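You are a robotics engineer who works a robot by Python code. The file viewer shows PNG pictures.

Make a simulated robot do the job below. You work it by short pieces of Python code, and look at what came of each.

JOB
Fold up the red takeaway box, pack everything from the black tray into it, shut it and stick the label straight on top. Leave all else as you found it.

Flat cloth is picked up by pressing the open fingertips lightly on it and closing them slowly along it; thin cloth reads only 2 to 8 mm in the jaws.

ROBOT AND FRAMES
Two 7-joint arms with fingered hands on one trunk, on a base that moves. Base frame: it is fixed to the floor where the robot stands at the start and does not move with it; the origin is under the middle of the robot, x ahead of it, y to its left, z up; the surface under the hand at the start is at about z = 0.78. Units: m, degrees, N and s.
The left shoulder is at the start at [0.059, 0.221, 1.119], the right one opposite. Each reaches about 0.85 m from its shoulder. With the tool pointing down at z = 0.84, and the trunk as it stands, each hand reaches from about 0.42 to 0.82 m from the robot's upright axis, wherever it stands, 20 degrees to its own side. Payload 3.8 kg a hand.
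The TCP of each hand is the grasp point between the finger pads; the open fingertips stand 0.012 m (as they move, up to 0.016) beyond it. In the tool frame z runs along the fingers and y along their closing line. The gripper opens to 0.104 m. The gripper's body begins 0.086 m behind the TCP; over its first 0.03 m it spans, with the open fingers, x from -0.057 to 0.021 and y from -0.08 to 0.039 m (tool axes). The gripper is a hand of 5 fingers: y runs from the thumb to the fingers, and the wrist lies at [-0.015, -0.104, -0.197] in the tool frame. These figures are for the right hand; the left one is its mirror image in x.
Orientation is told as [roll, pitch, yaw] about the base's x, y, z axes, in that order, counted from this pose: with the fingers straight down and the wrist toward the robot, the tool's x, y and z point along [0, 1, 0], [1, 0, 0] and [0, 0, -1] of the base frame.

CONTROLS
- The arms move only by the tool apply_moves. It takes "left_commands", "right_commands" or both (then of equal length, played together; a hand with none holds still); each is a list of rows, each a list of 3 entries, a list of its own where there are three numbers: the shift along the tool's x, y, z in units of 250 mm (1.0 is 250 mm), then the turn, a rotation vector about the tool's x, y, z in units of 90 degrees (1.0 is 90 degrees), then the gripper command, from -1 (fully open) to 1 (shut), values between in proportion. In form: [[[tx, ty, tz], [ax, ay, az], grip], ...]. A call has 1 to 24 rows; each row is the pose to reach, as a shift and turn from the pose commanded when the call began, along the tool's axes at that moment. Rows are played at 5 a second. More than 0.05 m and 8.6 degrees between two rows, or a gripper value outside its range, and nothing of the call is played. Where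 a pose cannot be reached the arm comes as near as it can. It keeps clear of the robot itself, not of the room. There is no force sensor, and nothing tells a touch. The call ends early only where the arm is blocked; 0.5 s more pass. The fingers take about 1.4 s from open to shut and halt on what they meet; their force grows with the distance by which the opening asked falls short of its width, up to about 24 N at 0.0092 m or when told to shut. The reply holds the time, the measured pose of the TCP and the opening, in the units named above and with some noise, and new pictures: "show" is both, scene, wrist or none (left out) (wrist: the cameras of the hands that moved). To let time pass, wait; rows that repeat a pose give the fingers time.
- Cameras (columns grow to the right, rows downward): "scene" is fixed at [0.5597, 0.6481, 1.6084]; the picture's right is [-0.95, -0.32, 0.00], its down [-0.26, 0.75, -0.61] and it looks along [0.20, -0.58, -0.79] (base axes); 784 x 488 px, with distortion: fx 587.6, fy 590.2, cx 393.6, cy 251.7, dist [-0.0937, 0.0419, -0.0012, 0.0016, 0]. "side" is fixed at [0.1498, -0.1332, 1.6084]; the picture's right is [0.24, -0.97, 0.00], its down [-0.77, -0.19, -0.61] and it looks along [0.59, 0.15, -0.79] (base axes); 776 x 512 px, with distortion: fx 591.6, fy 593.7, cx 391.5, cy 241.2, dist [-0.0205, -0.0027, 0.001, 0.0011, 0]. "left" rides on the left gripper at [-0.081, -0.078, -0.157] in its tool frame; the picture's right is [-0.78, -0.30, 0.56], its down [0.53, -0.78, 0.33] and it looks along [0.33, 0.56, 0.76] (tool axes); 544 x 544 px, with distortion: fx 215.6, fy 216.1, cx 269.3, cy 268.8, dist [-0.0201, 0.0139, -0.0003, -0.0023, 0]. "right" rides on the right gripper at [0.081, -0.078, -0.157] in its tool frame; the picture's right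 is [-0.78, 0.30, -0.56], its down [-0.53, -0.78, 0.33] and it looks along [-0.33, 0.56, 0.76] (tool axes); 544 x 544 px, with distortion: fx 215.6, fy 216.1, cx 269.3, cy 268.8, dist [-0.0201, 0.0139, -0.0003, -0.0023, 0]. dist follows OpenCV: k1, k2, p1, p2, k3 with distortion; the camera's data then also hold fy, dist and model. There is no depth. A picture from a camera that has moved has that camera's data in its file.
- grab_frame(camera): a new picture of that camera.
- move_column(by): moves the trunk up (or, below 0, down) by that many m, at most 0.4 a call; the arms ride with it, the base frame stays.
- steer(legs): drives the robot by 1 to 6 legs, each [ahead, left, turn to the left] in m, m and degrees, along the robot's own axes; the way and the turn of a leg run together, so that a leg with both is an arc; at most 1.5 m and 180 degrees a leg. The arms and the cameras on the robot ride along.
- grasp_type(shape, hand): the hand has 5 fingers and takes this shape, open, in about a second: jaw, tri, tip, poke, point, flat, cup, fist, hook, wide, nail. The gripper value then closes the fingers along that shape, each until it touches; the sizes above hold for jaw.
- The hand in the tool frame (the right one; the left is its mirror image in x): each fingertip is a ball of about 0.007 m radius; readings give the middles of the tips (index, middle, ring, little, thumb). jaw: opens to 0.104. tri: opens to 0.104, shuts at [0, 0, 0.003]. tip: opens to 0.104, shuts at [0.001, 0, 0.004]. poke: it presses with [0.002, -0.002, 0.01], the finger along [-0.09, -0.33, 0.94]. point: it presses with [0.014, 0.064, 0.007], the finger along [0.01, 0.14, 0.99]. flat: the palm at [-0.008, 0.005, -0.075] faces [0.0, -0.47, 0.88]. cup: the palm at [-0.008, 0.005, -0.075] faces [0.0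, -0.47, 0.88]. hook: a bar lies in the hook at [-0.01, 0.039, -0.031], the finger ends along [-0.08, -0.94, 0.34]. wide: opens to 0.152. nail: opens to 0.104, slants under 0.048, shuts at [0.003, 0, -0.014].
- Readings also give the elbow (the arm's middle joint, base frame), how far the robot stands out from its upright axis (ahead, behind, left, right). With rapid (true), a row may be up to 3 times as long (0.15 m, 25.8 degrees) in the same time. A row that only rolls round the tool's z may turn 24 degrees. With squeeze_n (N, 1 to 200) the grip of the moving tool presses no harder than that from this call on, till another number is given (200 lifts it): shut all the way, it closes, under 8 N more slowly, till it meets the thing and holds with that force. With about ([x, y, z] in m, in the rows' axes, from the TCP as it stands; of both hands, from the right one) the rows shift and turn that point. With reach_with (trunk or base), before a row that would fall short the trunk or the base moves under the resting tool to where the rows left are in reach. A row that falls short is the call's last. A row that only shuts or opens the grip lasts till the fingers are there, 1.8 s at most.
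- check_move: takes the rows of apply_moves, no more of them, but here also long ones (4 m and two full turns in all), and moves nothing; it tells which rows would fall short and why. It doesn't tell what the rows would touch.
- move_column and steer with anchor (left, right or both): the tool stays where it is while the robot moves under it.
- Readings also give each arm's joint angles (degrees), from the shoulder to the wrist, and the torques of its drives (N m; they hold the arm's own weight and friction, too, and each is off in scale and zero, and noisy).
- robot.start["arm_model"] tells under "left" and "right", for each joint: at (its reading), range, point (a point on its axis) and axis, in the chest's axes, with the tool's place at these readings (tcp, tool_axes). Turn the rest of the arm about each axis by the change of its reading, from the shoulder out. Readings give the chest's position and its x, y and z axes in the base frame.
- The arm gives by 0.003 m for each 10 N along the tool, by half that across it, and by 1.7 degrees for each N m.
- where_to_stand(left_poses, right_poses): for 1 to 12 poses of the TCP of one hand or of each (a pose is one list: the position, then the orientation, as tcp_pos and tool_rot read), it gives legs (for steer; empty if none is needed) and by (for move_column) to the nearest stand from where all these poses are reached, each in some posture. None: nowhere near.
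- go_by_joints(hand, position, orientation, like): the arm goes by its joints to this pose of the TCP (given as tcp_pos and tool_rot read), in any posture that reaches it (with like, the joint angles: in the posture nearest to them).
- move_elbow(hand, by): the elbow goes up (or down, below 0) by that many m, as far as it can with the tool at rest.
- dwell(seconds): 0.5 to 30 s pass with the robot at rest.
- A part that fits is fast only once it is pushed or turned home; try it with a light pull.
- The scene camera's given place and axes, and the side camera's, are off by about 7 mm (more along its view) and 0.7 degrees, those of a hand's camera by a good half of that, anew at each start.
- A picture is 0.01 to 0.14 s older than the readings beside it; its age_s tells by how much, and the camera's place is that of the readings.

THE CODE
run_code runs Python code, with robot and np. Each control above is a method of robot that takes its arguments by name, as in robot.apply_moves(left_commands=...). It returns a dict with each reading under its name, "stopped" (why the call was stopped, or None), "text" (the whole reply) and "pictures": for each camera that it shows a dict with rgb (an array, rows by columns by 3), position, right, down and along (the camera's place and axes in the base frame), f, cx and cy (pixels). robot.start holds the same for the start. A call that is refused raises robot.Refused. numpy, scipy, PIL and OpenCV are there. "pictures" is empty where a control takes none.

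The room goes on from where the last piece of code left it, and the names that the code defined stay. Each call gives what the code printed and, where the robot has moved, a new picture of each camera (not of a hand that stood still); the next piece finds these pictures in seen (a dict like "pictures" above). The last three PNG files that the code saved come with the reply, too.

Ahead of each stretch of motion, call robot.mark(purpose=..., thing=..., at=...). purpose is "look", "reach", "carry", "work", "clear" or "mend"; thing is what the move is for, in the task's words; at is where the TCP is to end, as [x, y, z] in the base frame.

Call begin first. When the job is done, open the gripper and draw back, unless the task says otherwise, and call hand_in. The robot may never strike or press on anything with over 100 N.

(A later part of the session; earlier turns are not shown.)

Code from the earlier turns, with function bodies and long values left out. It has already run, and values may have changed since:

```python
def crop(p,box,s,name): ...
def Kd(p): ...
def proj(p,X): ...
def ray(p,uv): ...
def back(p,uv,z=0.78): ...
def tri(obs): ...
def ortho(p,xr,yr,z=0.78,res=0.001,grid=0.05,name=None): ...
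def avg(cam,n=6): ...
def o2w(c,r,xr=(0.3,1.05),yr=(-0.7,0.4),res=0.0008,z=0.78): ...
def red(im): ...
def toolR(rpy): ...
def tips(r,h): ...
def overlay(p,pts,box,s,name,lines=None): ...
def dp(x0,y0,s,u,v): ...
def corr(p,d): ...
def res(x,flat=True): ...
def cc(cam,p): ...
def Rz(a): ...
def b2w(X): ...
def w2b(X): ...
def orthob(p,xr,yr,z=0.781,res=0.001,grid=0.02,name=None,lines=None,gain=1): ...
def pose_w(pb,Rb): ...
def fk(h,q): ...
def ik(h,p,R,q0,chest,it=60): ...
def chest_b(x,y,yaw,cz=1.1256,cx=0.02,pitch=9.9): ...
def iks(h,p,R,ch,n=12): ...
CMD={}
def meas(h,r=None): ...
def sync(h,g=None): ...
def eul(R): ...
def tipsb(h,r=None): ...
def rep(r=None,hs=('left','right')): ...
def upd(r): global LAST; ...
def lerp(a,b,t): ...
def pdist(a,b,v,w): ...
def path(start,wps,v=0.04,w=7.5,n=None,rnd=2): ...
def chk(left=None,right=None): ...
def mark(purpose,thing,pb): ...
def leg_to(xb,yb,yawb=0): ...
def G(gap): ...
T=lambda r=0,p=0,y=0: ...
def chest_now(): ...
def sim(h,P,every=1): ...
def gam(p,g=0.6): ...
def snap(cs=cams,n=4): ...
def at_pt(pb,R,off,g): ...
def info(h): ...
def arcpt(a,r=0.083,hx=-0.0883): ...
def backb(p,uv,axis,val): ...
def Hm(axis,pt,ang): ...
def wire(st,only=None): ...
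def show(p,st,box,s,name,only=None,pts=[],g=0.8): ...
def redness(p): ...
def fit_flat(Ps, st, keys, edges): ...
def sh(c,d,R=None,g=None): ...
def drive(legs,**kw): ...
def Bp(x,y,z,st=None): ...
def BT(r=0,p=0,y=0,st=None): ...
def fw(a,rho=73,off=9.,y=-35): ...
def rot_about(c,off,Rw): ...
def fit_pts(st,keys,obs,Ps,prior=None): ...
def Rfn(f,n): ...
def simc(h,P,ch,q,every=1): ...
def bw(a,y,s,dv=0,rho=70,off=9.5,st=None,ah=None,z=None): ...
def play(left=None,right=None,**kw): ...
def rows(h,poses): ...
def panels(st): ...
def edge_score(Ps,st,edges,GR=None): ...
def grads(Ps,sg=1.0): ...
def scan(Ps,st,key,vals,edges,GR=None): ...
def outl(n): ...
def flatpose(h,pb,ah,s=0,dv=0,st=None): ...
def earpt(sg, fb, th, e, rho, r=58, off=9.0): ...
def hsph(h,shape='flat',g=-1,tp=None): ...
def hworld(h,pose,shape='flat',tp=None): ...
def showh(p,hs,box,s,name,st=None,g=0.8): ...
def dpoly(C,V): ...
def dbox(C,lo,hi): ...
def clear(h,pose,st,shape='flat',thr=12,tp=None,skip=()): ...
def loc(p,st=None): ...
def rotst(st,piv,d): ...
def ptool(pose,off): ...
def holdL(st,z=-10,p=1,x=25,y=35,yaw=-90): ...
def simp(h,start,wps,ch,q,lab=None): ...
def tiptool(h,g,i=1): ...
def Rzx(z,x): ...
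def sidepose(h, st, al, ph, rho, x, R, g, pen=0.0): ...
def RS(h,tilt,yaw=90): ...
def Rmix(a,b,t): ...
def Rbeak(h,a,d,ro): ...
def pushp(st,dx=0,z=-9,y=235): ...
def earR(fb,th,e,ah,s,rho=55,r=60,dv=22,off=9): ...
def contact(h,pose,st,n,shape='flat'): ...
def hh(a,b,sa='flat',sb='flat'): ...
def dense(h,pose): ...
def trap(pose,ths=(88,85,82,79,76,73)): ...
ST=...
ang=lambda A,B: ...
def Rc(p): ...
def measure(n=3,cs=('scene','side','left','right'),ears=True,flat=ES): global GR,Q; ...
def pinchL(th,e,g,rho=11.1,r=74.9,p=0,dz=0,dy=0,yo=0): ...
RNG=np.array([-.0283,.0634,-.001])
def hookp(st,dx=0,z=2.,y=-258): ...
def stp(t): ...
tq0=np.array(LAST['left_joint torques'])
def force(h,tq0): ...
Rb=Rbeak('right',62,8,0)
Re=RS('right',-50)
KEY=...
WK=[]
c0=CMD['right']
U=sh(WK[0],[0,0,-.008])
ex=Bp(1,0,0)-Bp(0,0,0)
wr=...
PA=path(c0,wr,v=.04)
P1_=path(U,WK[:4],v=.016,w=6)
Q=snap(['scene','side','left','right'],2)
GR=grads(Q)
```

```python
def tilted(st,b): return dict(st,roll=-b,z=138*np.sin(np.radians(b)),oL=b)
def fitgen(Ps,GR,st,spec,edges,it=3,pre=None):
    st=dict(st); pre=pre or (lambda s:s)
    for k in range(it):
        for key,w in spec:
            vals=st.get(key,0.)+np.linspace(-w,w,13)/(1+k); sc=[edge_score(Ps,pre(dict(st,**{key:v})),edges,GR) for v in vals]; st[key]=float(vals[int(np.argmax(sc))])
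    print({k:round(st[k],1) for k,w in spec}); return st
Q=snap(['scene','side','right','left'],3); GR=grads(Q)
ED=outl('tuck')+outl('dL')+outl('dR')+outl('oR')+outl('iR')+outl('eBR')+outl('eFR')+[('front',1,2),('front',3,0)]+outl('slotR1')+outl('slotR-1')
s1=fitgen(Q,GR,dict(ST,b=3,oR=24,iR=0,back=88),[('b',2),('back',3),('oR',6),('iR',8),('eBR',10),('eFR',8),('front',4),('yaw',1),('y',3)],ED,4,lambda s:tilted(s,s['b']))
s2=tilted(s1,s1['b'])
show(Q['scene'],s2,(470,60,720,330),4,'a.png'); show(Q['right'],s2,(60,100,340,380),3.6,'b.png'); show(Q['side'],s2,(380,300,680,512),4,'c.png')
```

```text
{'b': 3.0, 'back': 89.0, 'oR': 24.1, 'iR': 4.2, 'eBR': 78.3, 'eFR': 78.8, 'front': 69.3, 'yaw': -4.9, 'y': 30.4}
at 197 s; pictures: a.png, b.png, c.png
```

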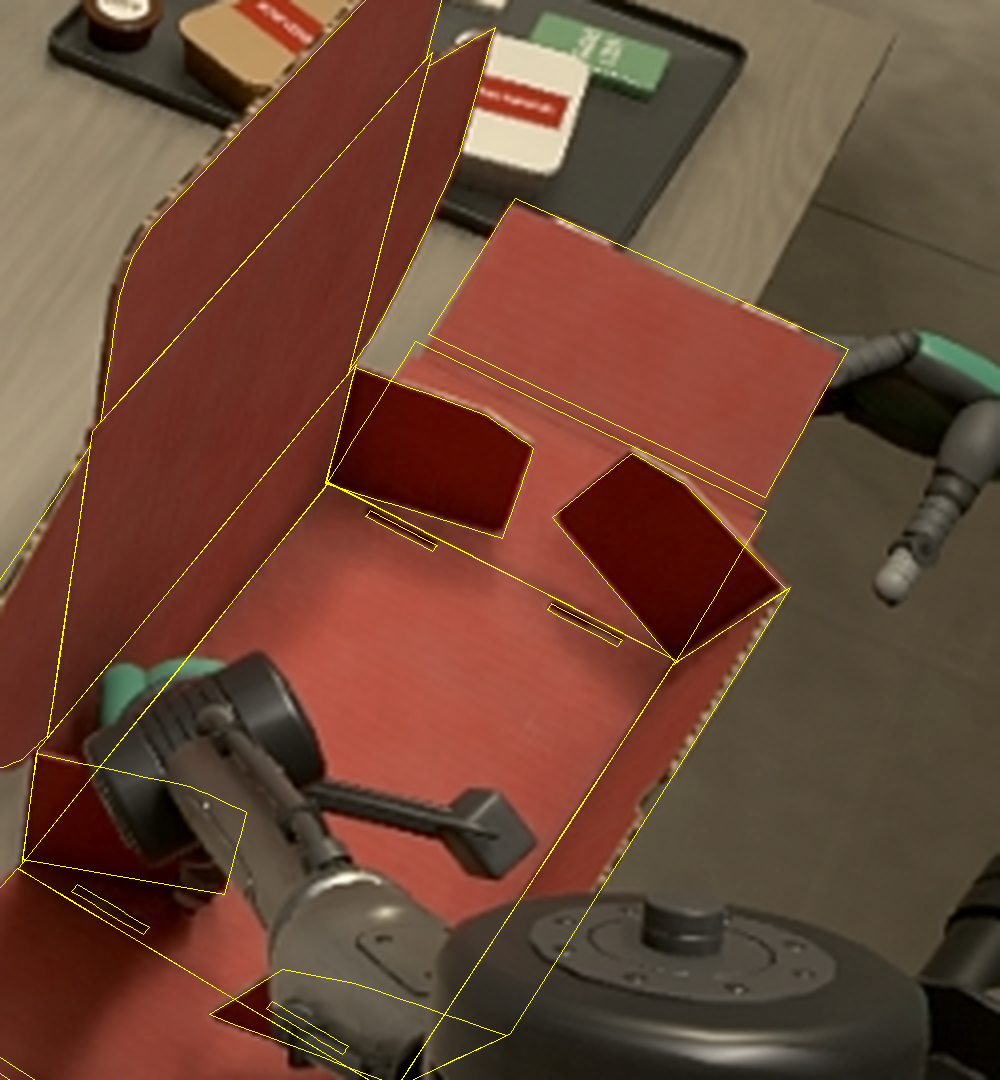

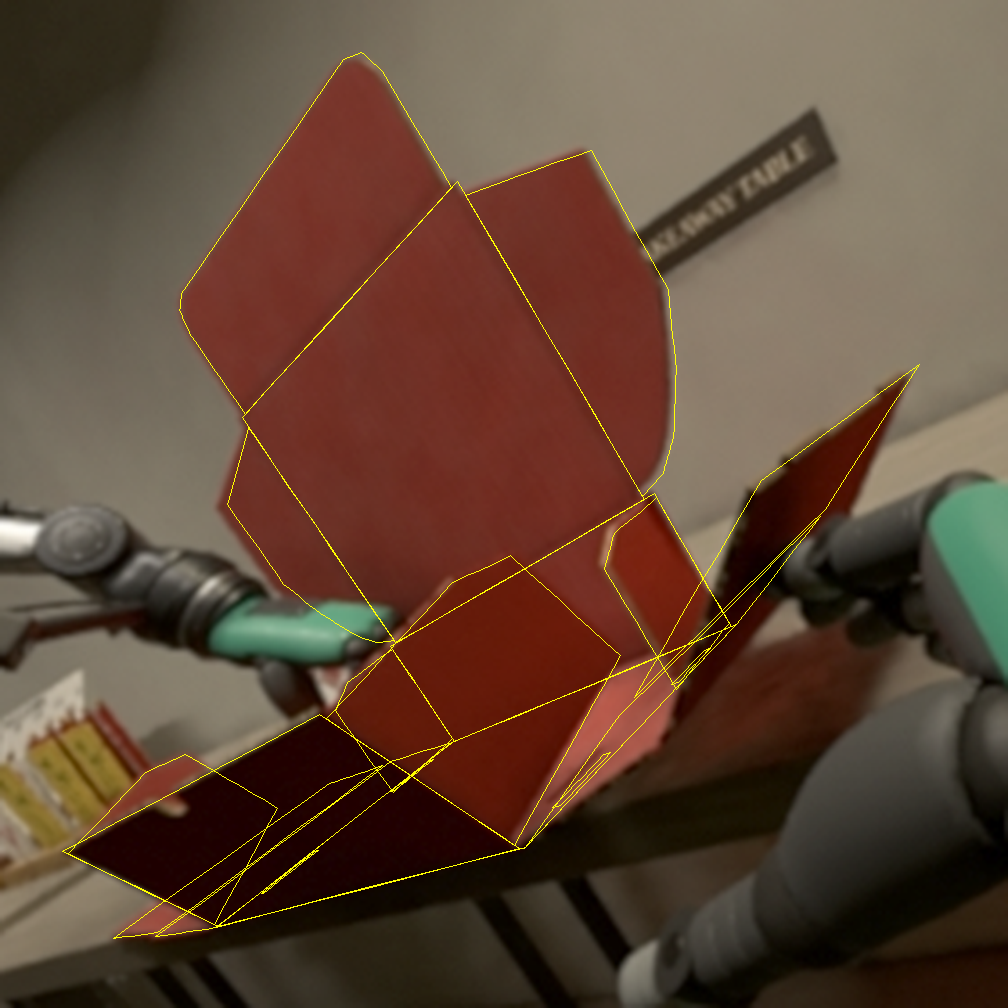

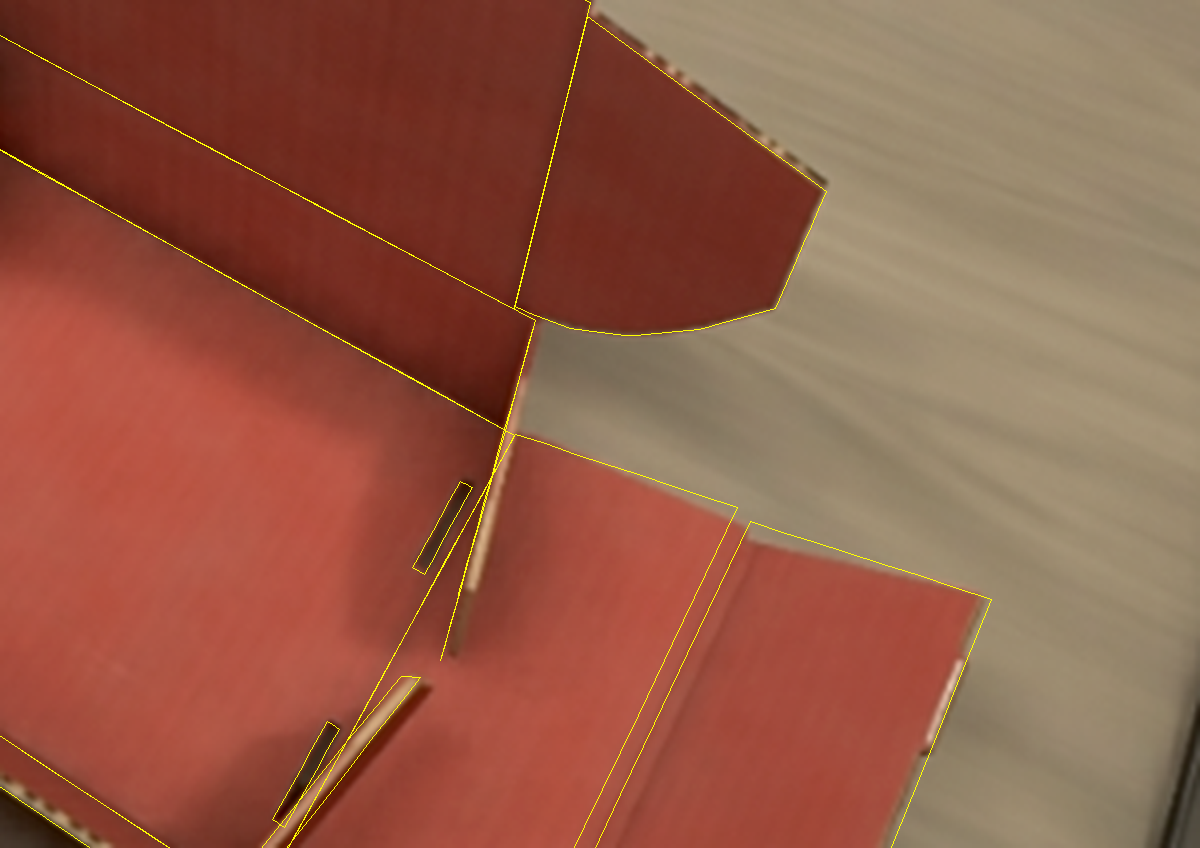

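```python
def scan2(Ps,GR,st,k1,v1,k2,v2,edges):
    sc=np.array([[edge_score(Ps,dict(st,**{k1:a,k2:b}),edges,GR) for b in v2] for a in v1]); i,j=np.unravel_index(sc.argmax(),sc.shape)
    print(k1,v1[i],k2,v2[j],'contrast',round(sc.max()/np.median(sc),2)); st[k1]=float(v1[i]); st[k2]=float(v2[j])
EO=[('oR',0,1),('oR',2,3),('iR',0,1),('iR',1,2),('iR',2,3),('iR',3,0)]
scan2(Q,GR,s2,'oR',np.arange(2,26,1.),'iR',np.arange(5,55,2.),EO)
show(Q['scene'],s2,(470,60,720,330),4,'a.png'); show(Q['left'],s2,(180,0,420,200),5,'b.png'); show(Q['side'],s2,(380,300,680,512),4,'c.png')
```

```text
oR 15.0 iR 23.0 contrast 1.68
at 197 s; pictures: a.png, b.png, c.png
```

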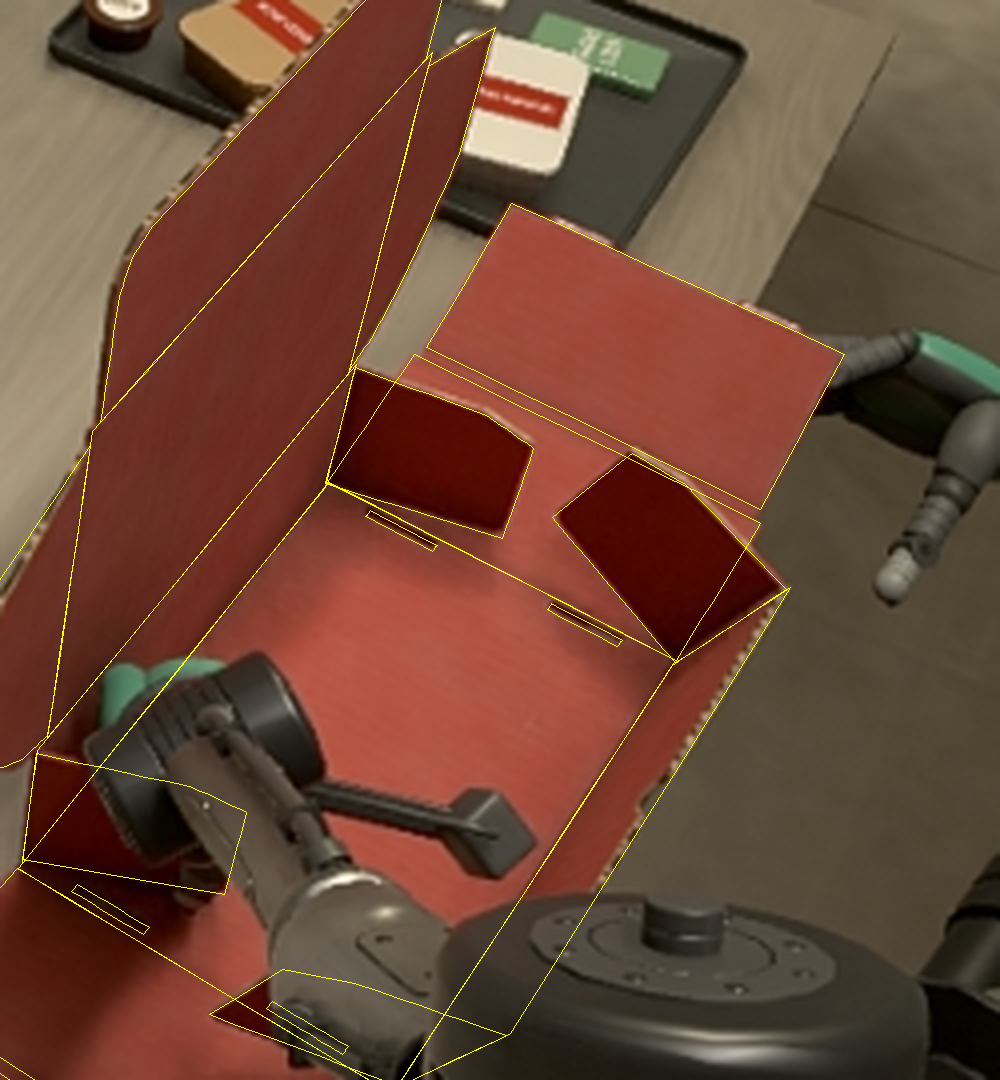

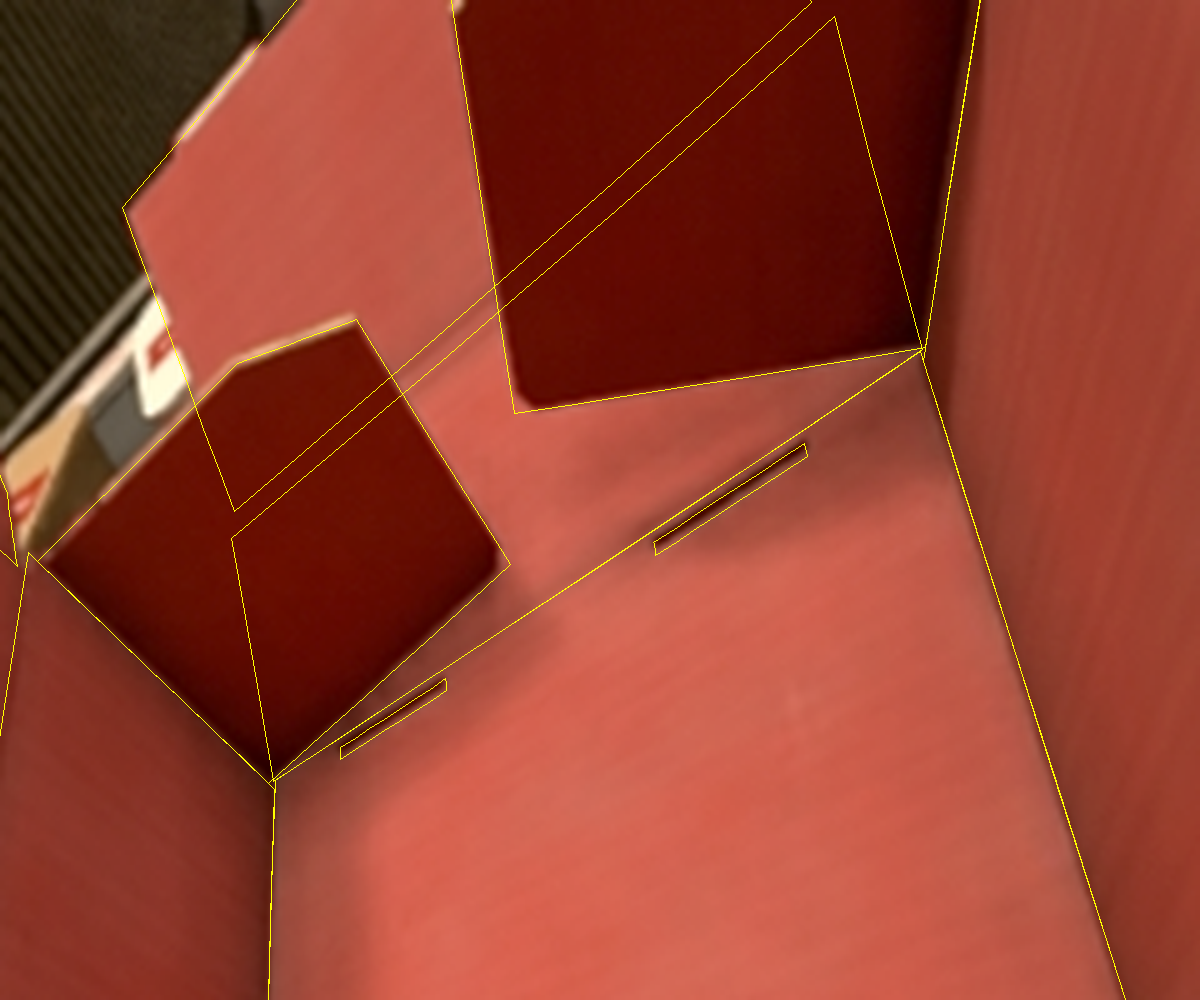

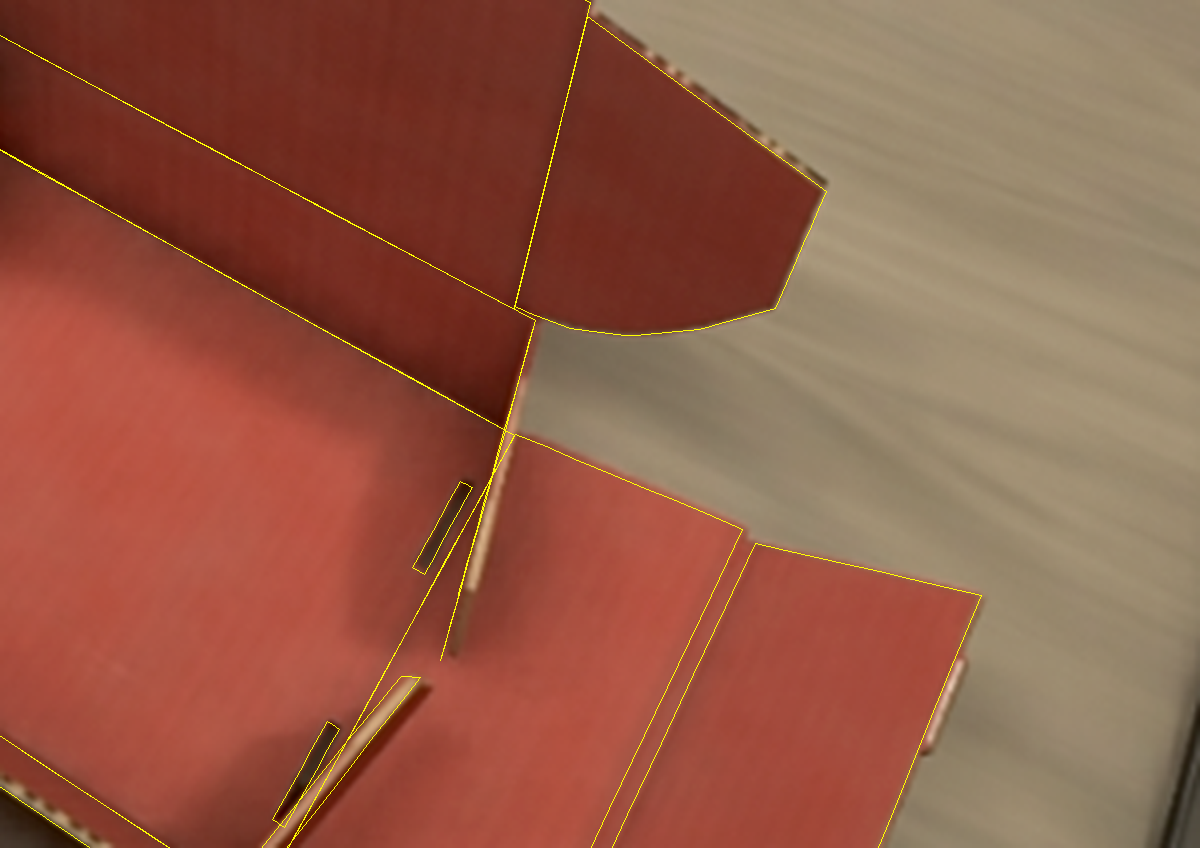

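```python
mark('work','right side wall (fold it up)',WK[-1][0])
play(left=[CMD['left']]*3,squeeze_n=5)
def look(spec,pre=lambda s:tilted(s,s['b']),ED=ED,n=2,it=3):
    global Q,GR
    Q=snap(['scene','side','right','left'],n); GR=grads(Q)
    return fitgen(Q,GR,s1,spec,ED,it,pre)
s1.update(oR=15,iR=23); print(force('left',tq0)); info('left')
s1=look([('b',3),('back',5)]); s2=tilted(s1,s1['b']); scan2(Q,GR,s2,'oR',np.arange(8,42,1.),'iR',np.arange(-2,40,2.),EO); s1.update(oR=s2['oR'],iR=s2['iR'])
show(Q['scene'],s2,(470,60,720,330),4,'a.png'); show(Q['left'],s2,(150,0,420,380),3,'b.png'); show(Q['side'],s2,(280,200,680,512),3,'c.png')
```

```text
left p [-107.3  126.1  794.1] rpy [  0.2   0.  -74.5] err [ 1.5 -3.2 11.4] [ 0.1 -0.2  0. ] gap 0.0 jaw q [-39, 118, 18, 121, 119, -18, -42]
right p [-271.7 -218.2  820.2] rpy [ 76.9 -24.3 -15.2] err [ 2.2  0.7 -1.4] [ 0.2  0.3 -0.1] gap 0.0966 jaw q [-35, 20, 14, 118, 132, -52, -48]
[  3.1  -4.6 -29.2]
left tips_tool [[-5.5, -0.9, 3.3], [10.2, -0.5, 2.1], [27.8, -1.1, -0.4], [42.3, 1.1, -12.2], [-3.5, -14.4, 2.9]] 
   tips [[-112.8, 125.5, 790.8], [-97.6, 129.3, 792.0], [-80.8, 134.5, 794.6], [-66.3, 136.3, 806.4], [-114.5, 139.0, 791.2]] 
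   tq [-0.22, 4.86, -2.35, -1.4, -0.88, -0.41, -0.35]
{'b': -0.2, 'back': 87.1}
oR 24.0 iR 24.0 contrast 1.65
at 198 s; pictures: scene, side, a.png, b.png, c.png
```

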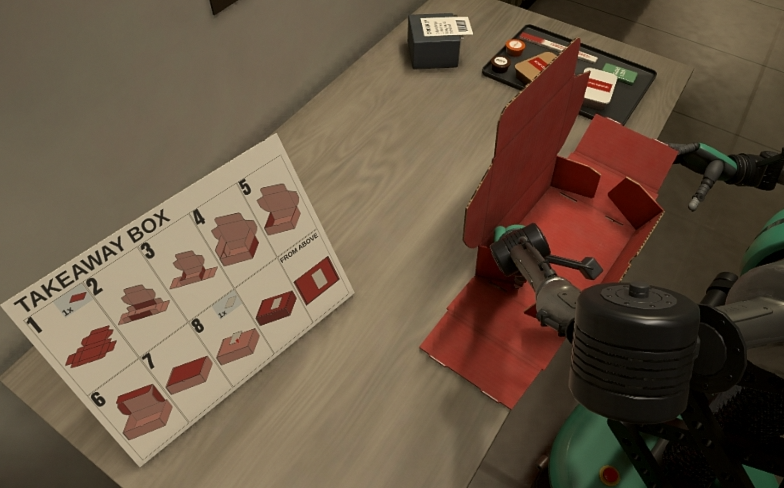

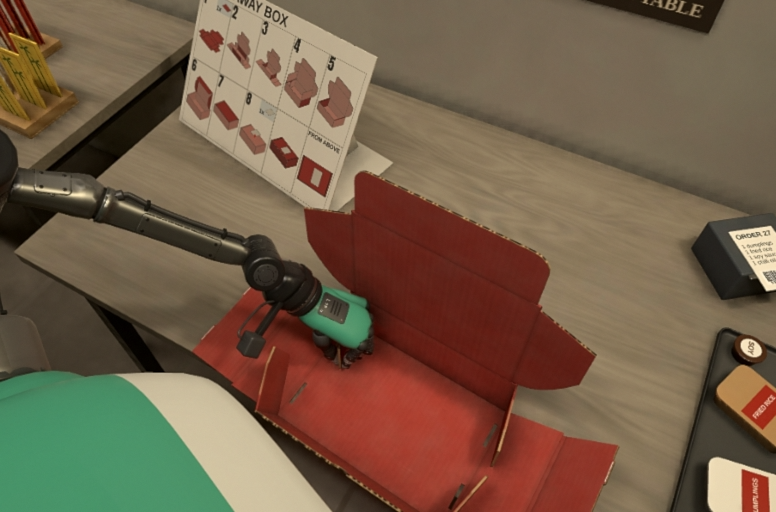

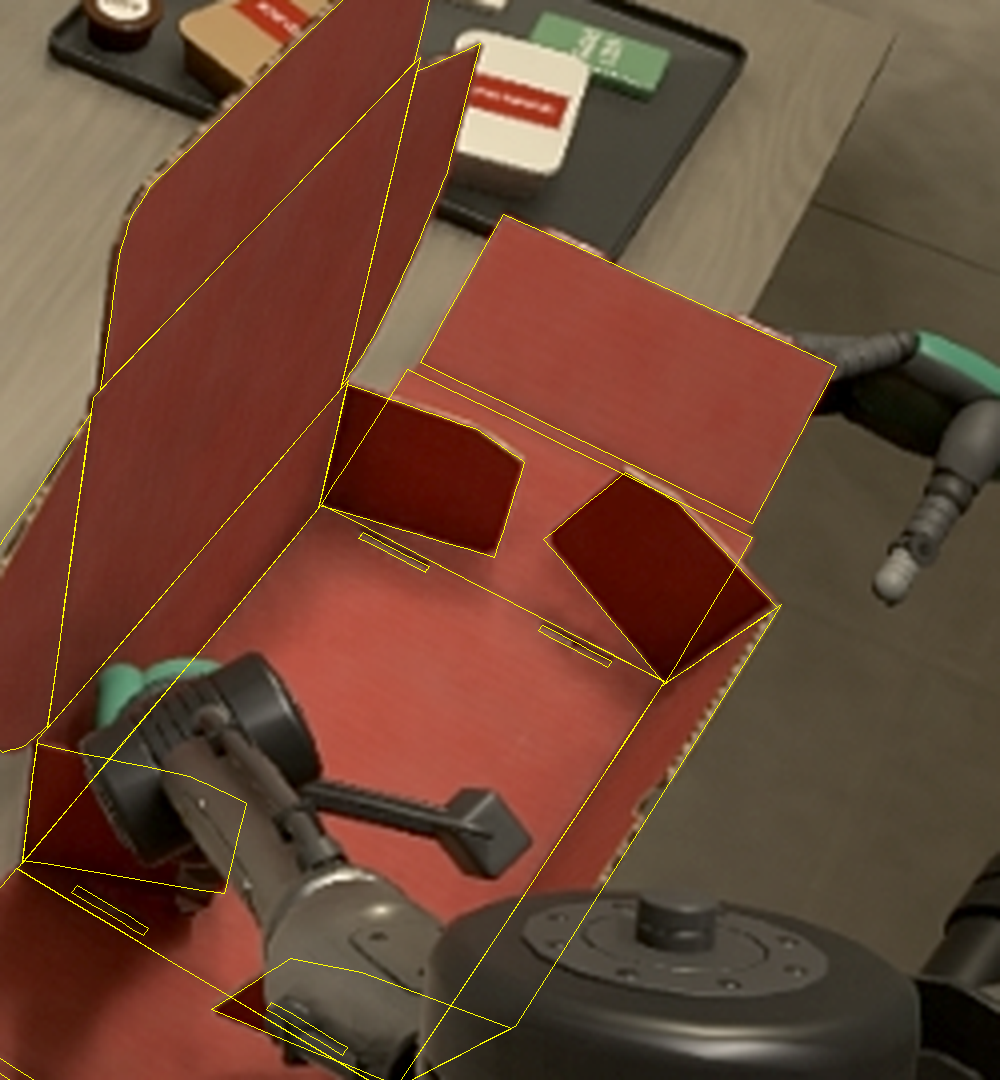

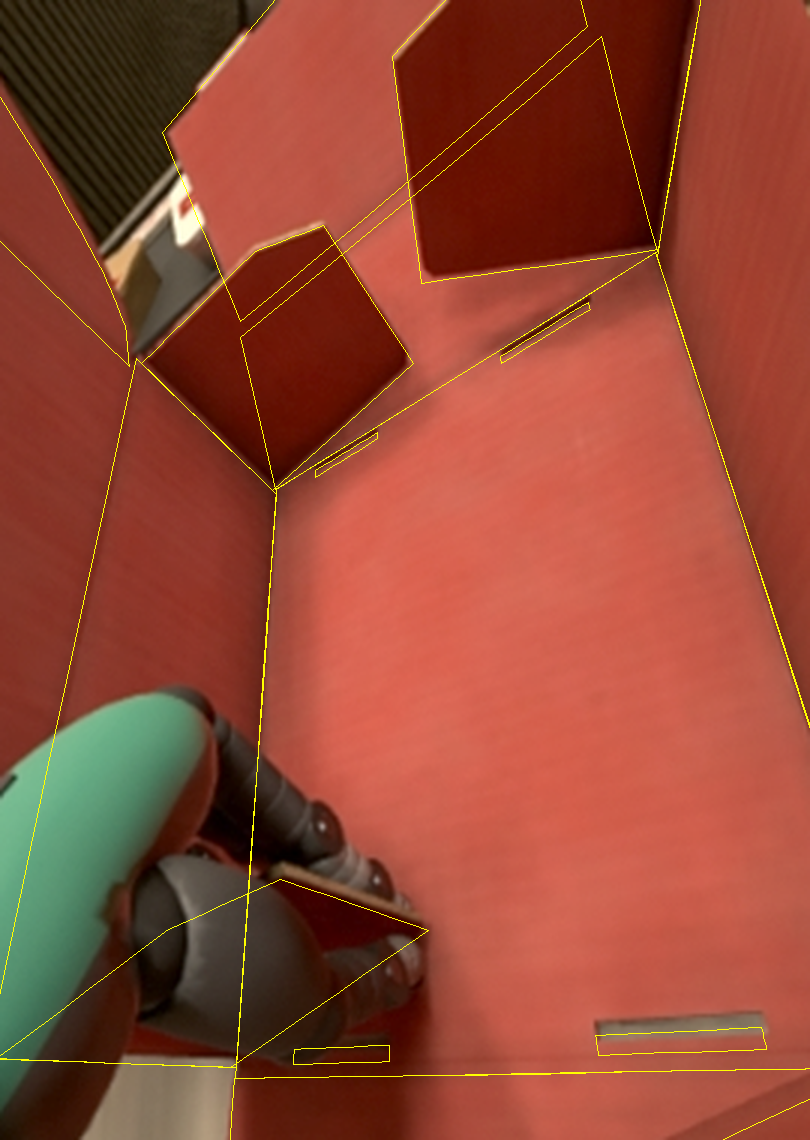

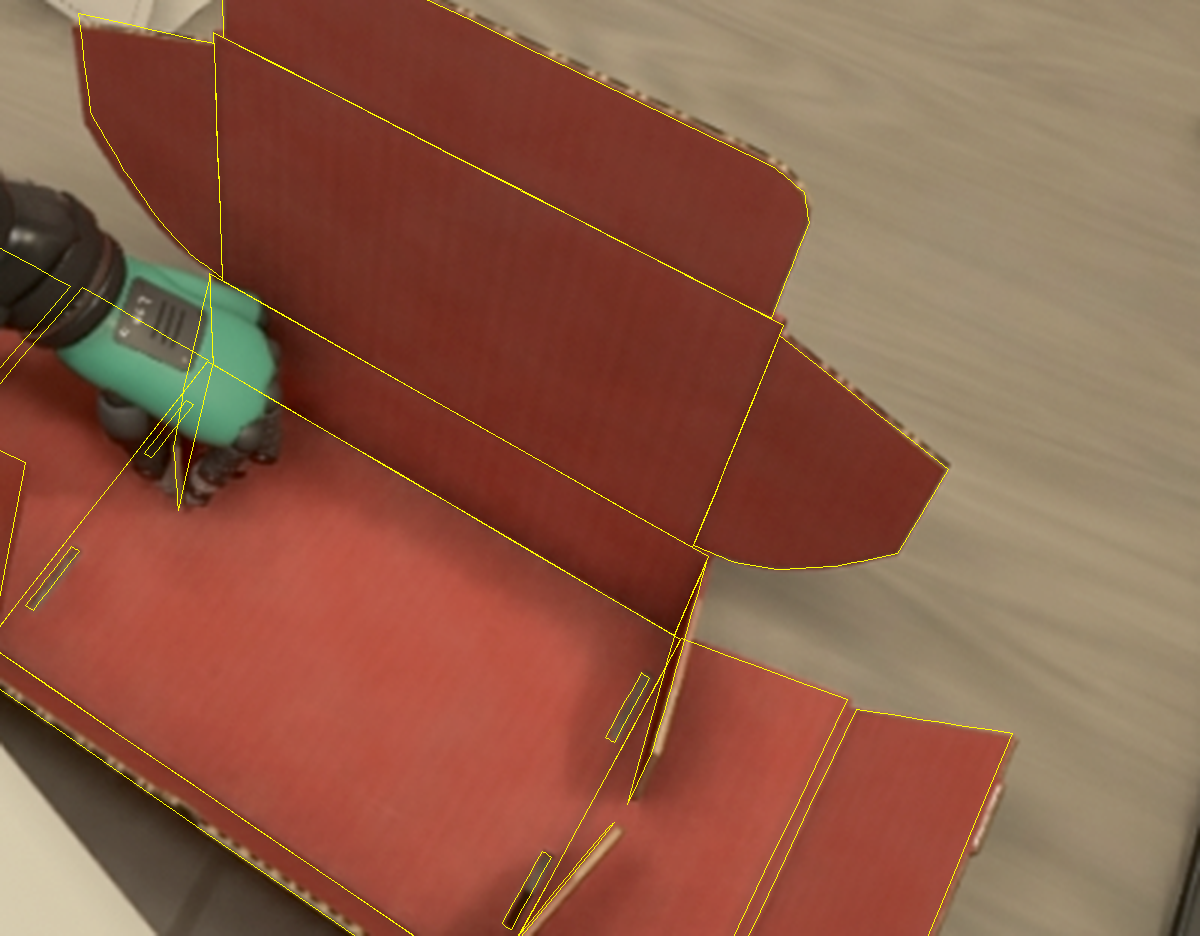

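```python
ST.update(back=87,oR=24,iR=24,y=29.0)
def rollpose(h,st,al,ph,rho,ht,x=8,off=8.3,offt=8.8,gadd=0):
    n='L' if h=='left' else 'R'; sg=1 if h=='left' else -1
    s=dict(st,**{'o'+n:al,'i'+n:ph}); pn=panels(s)
    F=loc((pn['Mi'+n]@np.array([x,sg*(227.5+rho),-off,1]))[:3]/1000,st); Tm=loc((pn['Mo'+n]@np.array([x,sg*(138+ht),-offt,1]))[:3]/1000,st)
    d=F-Tm; L=np.hypot(d[1],d[2]); tilt=-np.degrees(np.arctan2(d[2],-sg*d[1])); g=1-2*(L-15)/104
    R=Rz(st['yaw'])@RS(h,tilt); mid=(F+Tm)/2
    return at_pt(Bp(*mid,st=st),R,[(-1 if h=='right' else 1)*.011,-.0005,.003],min(1,g+gadd)),s,round(tilt),round(L)
KEY=[(36,26,36,-44,Rmix(Rb,Re,.42),-.7),(50,30,27,-26,Rmix(Rb,Re,.62),-.45),(66,36,26,-6,Rmix(Rb,Re,.85),-.25),(80,50,32,6,Re,-.15)]
WK=[]
for k in KEY:
    p,s=sidepose('right',ST,*k); WK.append(p)
    print(k[:4],np.round(loc(np.array([ptool(p,tiptool('right',k[5],i)) for i in (0,1,4)]))).astype(int).tolist(),clear('right',p,s,'jaw',thr=15))
KR=[(90,70,40,56),(90,90,48,55),(90,110,52,52),(90,130,54,46),(90,150,56,37),(90,168,58,29),(90,180,60,24)]
WR=[]
for k in KR:
    p,s,t,L=rollpose('right',ST,*k); WR.append(p); s.update(eFR=90,eBR=90,front=85)
    print(k,t,L,round(p[2],2),np.round(loc(np.array([ptool(p,tiptool('right',p[2],i)) for i in (0,1,4)]))).astype(int).tolist(),clear('right',p,s,'jaw',thr=6),hh(meas('left')+(1,),p,'jaw','jaw'))
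print(np.round(loc(tipsb('right')))); chk(right=path(CMD['right'],WK+WR,v=.03));
```

```text
(36, 26, 36, -44) [[-54, -238, 90], [-44, -243, 77], [-134, -243, 25]] {'iR': 'index 0'}
(50, 30, 27, -26) [[-40, -208, 103], [-26, -213, 94], [-89, -236, 32]] {'iR': 'index -0'}
(66, 36, 26, -6) [[-22, -174, 114], [-6, -176, 110], [-37, -218, 48]] {'iR': 'index 0'}
(80, 50, 32, 6) [[-11, -137, 118], [6, -137, 118], [-5, -186, 62]] {'iR': 'middle 0'}
(90, 70, 40, 56) -49 72 -0.09 [[-9, -99, 110], [8, -99, 109], [-3, -147, 56]] {'eFR': 'thumb 5', 'oR': 'thumb 0', 'iR': 'middle -1'} 156
(90, 90, 48, 55) -34 74 -0.13 [[-9, -86, 96], [8, -85, 95], [-3, -147, 55]] {'eFR': 'thumb 5', 'oR': 'thumb 0', 'iR': 'middle -1'} 141
(90, 110, 52, 52) -21 70 -0.06 [[-9, -81, 77], [8, -81, 76], [-3, -147, 52]] {'eFR': 'thumb 5', 'oR': 'thumb 0', 'iR': 'middle -1'} 132
(90, 130, 54, 46) -11 62 0.1 [[-9, -86, 57], [8, -86, 57], [-3, -147, 46]] {'eFR': 'thumb 5', 'oR': 'thumb 0', 'iR': 'middle -1'} 123
(90, 150, 56, 37) -4 50 0.33 [[-9, -97, 40], [8, -97, 40], [-3, -147, 37]] {'eFR': 'thumb 4', 'oR': 'thumb 0', 'iR': 'middle -0'} 125
(90, 168, 58, 29) 0 35 0.62 [[-9, -112, 28], [8, -112, 28], [-3, -147, 29]] {'eFR': 'thumb 4', 'oR': 'thumb 0', 'iR': 'middle -0'} 132
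(90, 180, 60, 24) 1 23 0.84 [[-9, -124, 23], [8, -124, 23], [-3, -147, 24]] {'eFR': 'index 3', 'eBR': 'middle 3', 'oR': 'thumb 0', 'iR': 'middle 0'} 141
[[ -56. -262.   68.]
 [ -49. -266.   52.]
 [ -45. -273.   38.]
 [ -47. -296.   26.]
 [-156. -246.   15.]]
every row is in reach
right fingertips at the last pose, as now bent (base frame): [[0.437, -0.127, 0.803], [0.454, -0.134, 0.802], [0.469, -0.139, 0.805], [0.483, -0.146, 0.824], [0.405, -0.238, 0.807]]
at 198 s; pictures: scene, side
```

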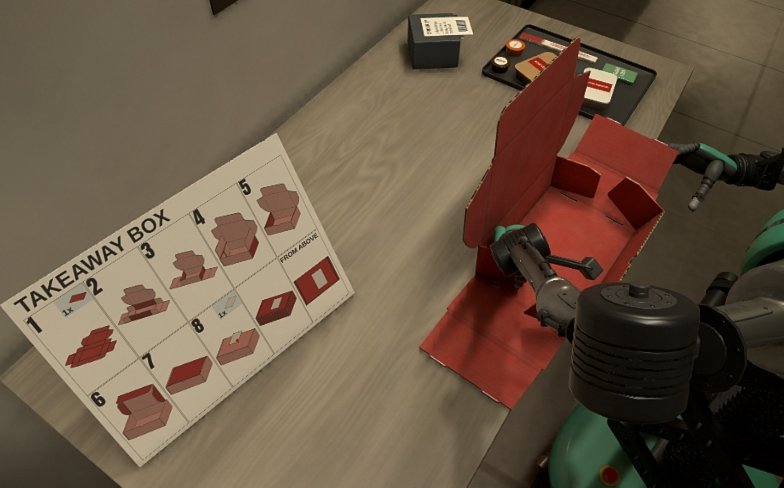

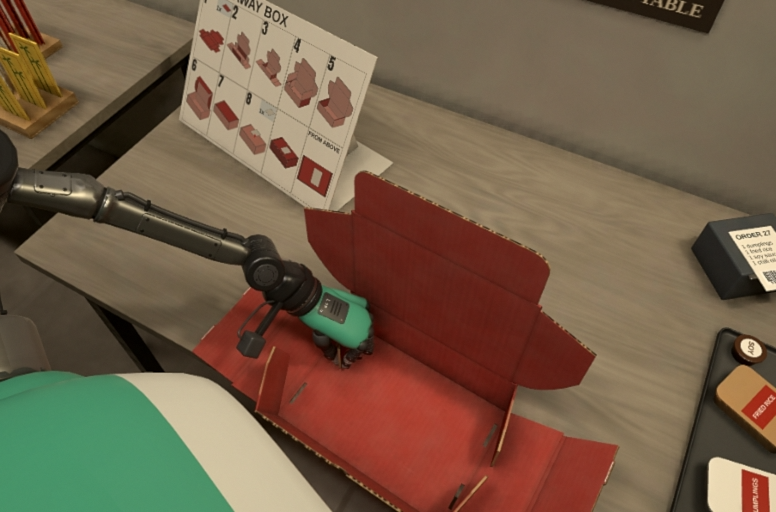

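```python
def gq(h,P):
    g=CMD[h][2]; gf=P[-1][2]; out=[]
    for p,R,x in P:
        if abs(x-gf)<0.065 and abs(gf-g)>=0.065: g=gf
        elif abs(x-g)>=0.065 and abs(x-gf)>=0.065: g=x
        out.append((p,R,g))
    return out
P2_=gq('right',path(CMD['right'],WK[:3],v=.02,w=6.5)); print(len(P2_),[round(p[2],2) for p in P2_])
play(right=P2_)
s1=dict(ST,b=0); s1=look([('b',2),('back',5),('eBR',12),('eFR',10),('front',4)],ED=outl('tuck')+outl('dL')+outl('dR')+outl('eBR')+outl('eFR')+[('front',1,2)])
s2=tilted(s1,s1['b']); scan2(Q,GR,s2,'oR',np.arange(25,80,1.5),'iR',np.arange(15,100,2.5),EO); s1.update(oR=s2['oR'],iR=s2['iR'])
show(Q['scene'],s2,(470,60,720,330),4,'a.png'); show(Q['left'],s2,(150,0,420,380),3,'b.png'); show(Q['side'],s2,(280,200,680,512),3,'c.png')
```

```text
10 [np.float64(-0.82), np.float64(-0.74), np.float64(-0.66), np.float64(-0.59), np.float64(-0.52), np.float64(-0.52), np.float64(-0.4), np.float64(-0.4), np.float64(-0.25), np.float64(-0.25)]
left p [-108.5  127.   795.7] rpy [  0.2   0.1 -74.6] err [ 0.3 -2.3 13. ] [ 0.1 -0.2 -0.1] gap 0.0 jaw q [-39, 118, 18, 121, 119, -18, -42]
right p [-188.1 -166.7  862.3] rpy [ 21.  -54.2  59.4] err [-0.   0.1 -1.2] [-0.  0. -0.] gap 0.0669 jaw q [8, 29, -4, 103, 121, -77, -71]
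{'b': 0.0, 'back': 86.6, 'eBR': 87.3, 'eFR': 85.4, 'front': 71.6}
oR 73.0 iR 15.0 contrast 2.02
at 201 s; pictures: scene, right, side, a.png, b.png, c.png
```

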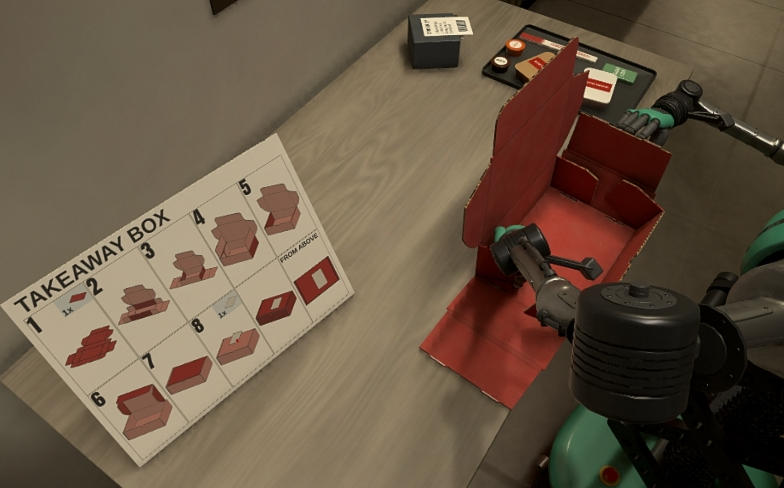

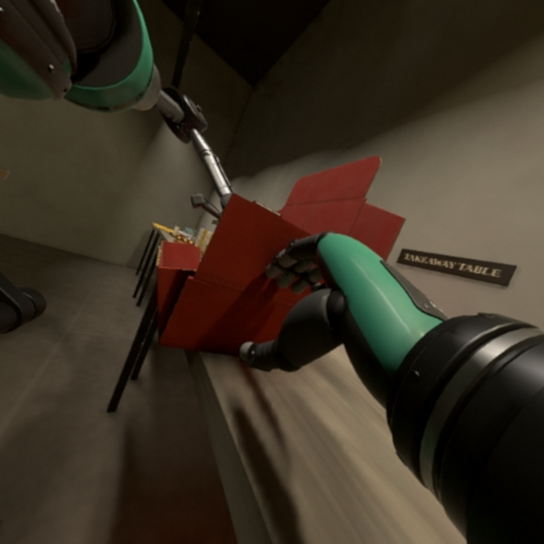

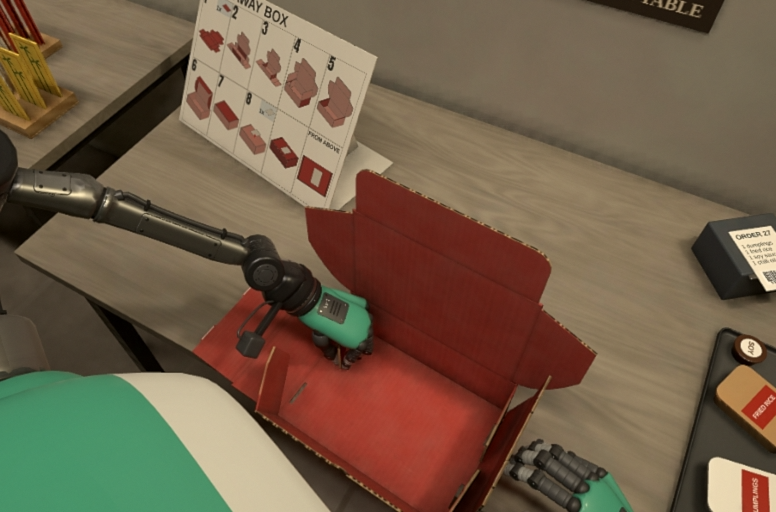

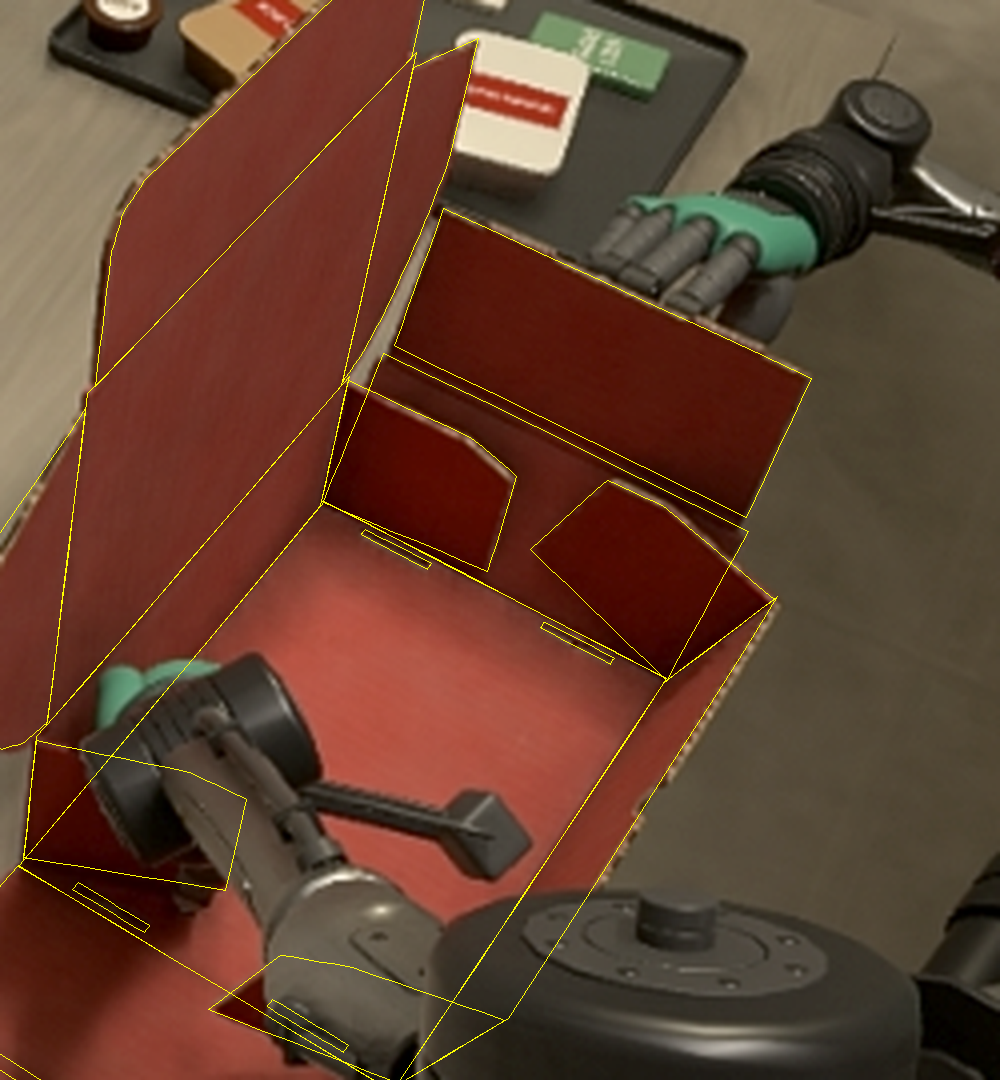

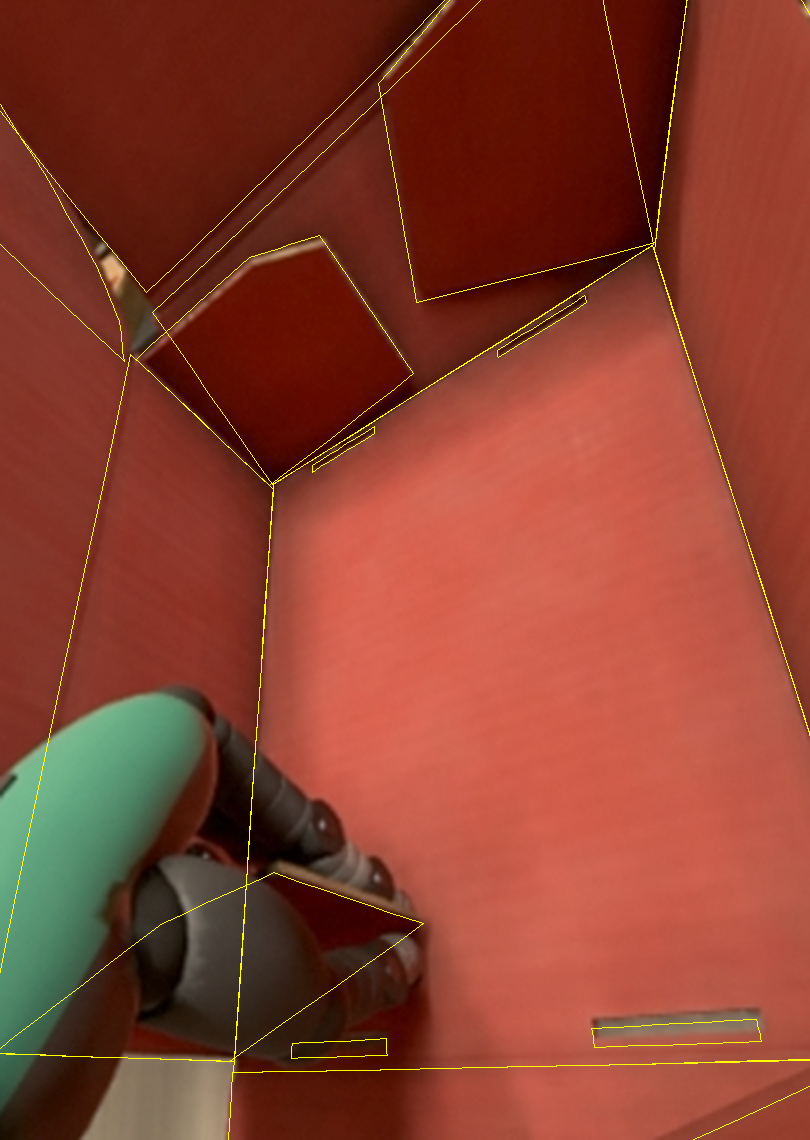

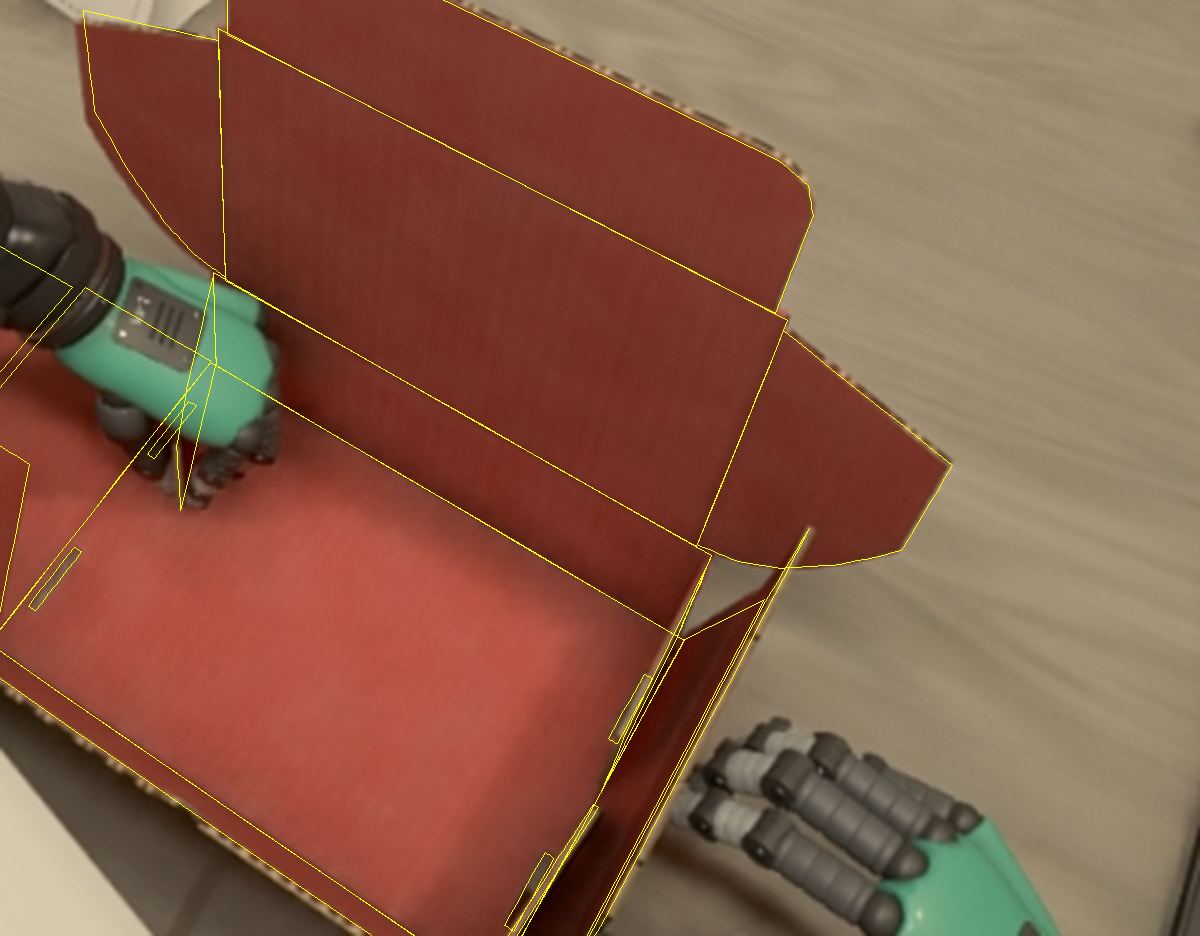

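```python
ST.update(back=86.6,eBR=88,eFR=88,front=71)
Wm=sidepose('right',ST,88,28,34,6,Re,-.15)[0]
P3_=gq('right',path(CMD['right'],[Wm,WR[0],WR[1]],v=.014,w=5)); print(len(P3_),[round(float(p[2]),2) for p in P3_])
mark('work','right inner wall (roll it over the ears)',WR[-1][0]); play(right=P3_)
s1=dict(ST,b=0,front=78); s1=look([('b',2),('back',4),('front',12)],ED=outl('tuck')+outl('dL')+outl('dR')+[('front',1,2)])
s2=tilted(s1,s1['b']); scan2(Q,GR,s2,'oR',np.arange(80,105,1.5),'iR',np.arange(55,110,2.5),EO); s1.update(oR=s2['oR'],iR=s2['iR'])
scan(Q,s2,'eFR',np.arange(85,150,1.),outl('eFR'),GR); scan(Q,s2,'eBR',np.arange(85,150,1.),outl('eBR'),GR)
show(Q['scene'],s2,(470,60,720,330),4,'a.png'); show(Q['left'],s2,(150,0,420,380),3,'b.png'); show(Q['side'],s2,(280,200,680,512),3,'c.png')
```

```text
9 [-0.25, -0.25, -0.13, -0.13, -0.13, -0.13, -0.13, -0.13, -0.13]
left p [-108.4  126.9  795.7] rpy [  0.3   0.1 -74.6] err [ 0.3 -2.4 13. ] [ 0.2 -0.3 -0.1] gap 0.0 jaw q [-39, 118, 18, 121, 119, -18, -42]
right p [-156.7  -89.3  861.5] rpy [ -0.  -34.1  84.7] err [ 0.8 -1.5  1.7] [ 0.2 -0.  -0.3] gap 0.06 jaw q [26, 29, -23, 108, 98, -76, -63]
{'b': -0.2, 'back': 86.6, 'front': 79.0}
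oR 92.0 iR 85.0 contrast 1.68
eFR 87.0 contrast 1.78
eBR 87.0 contrast 1.48
at 203 s; pictures: scene, right, side, a.png, b.png, c.png
```

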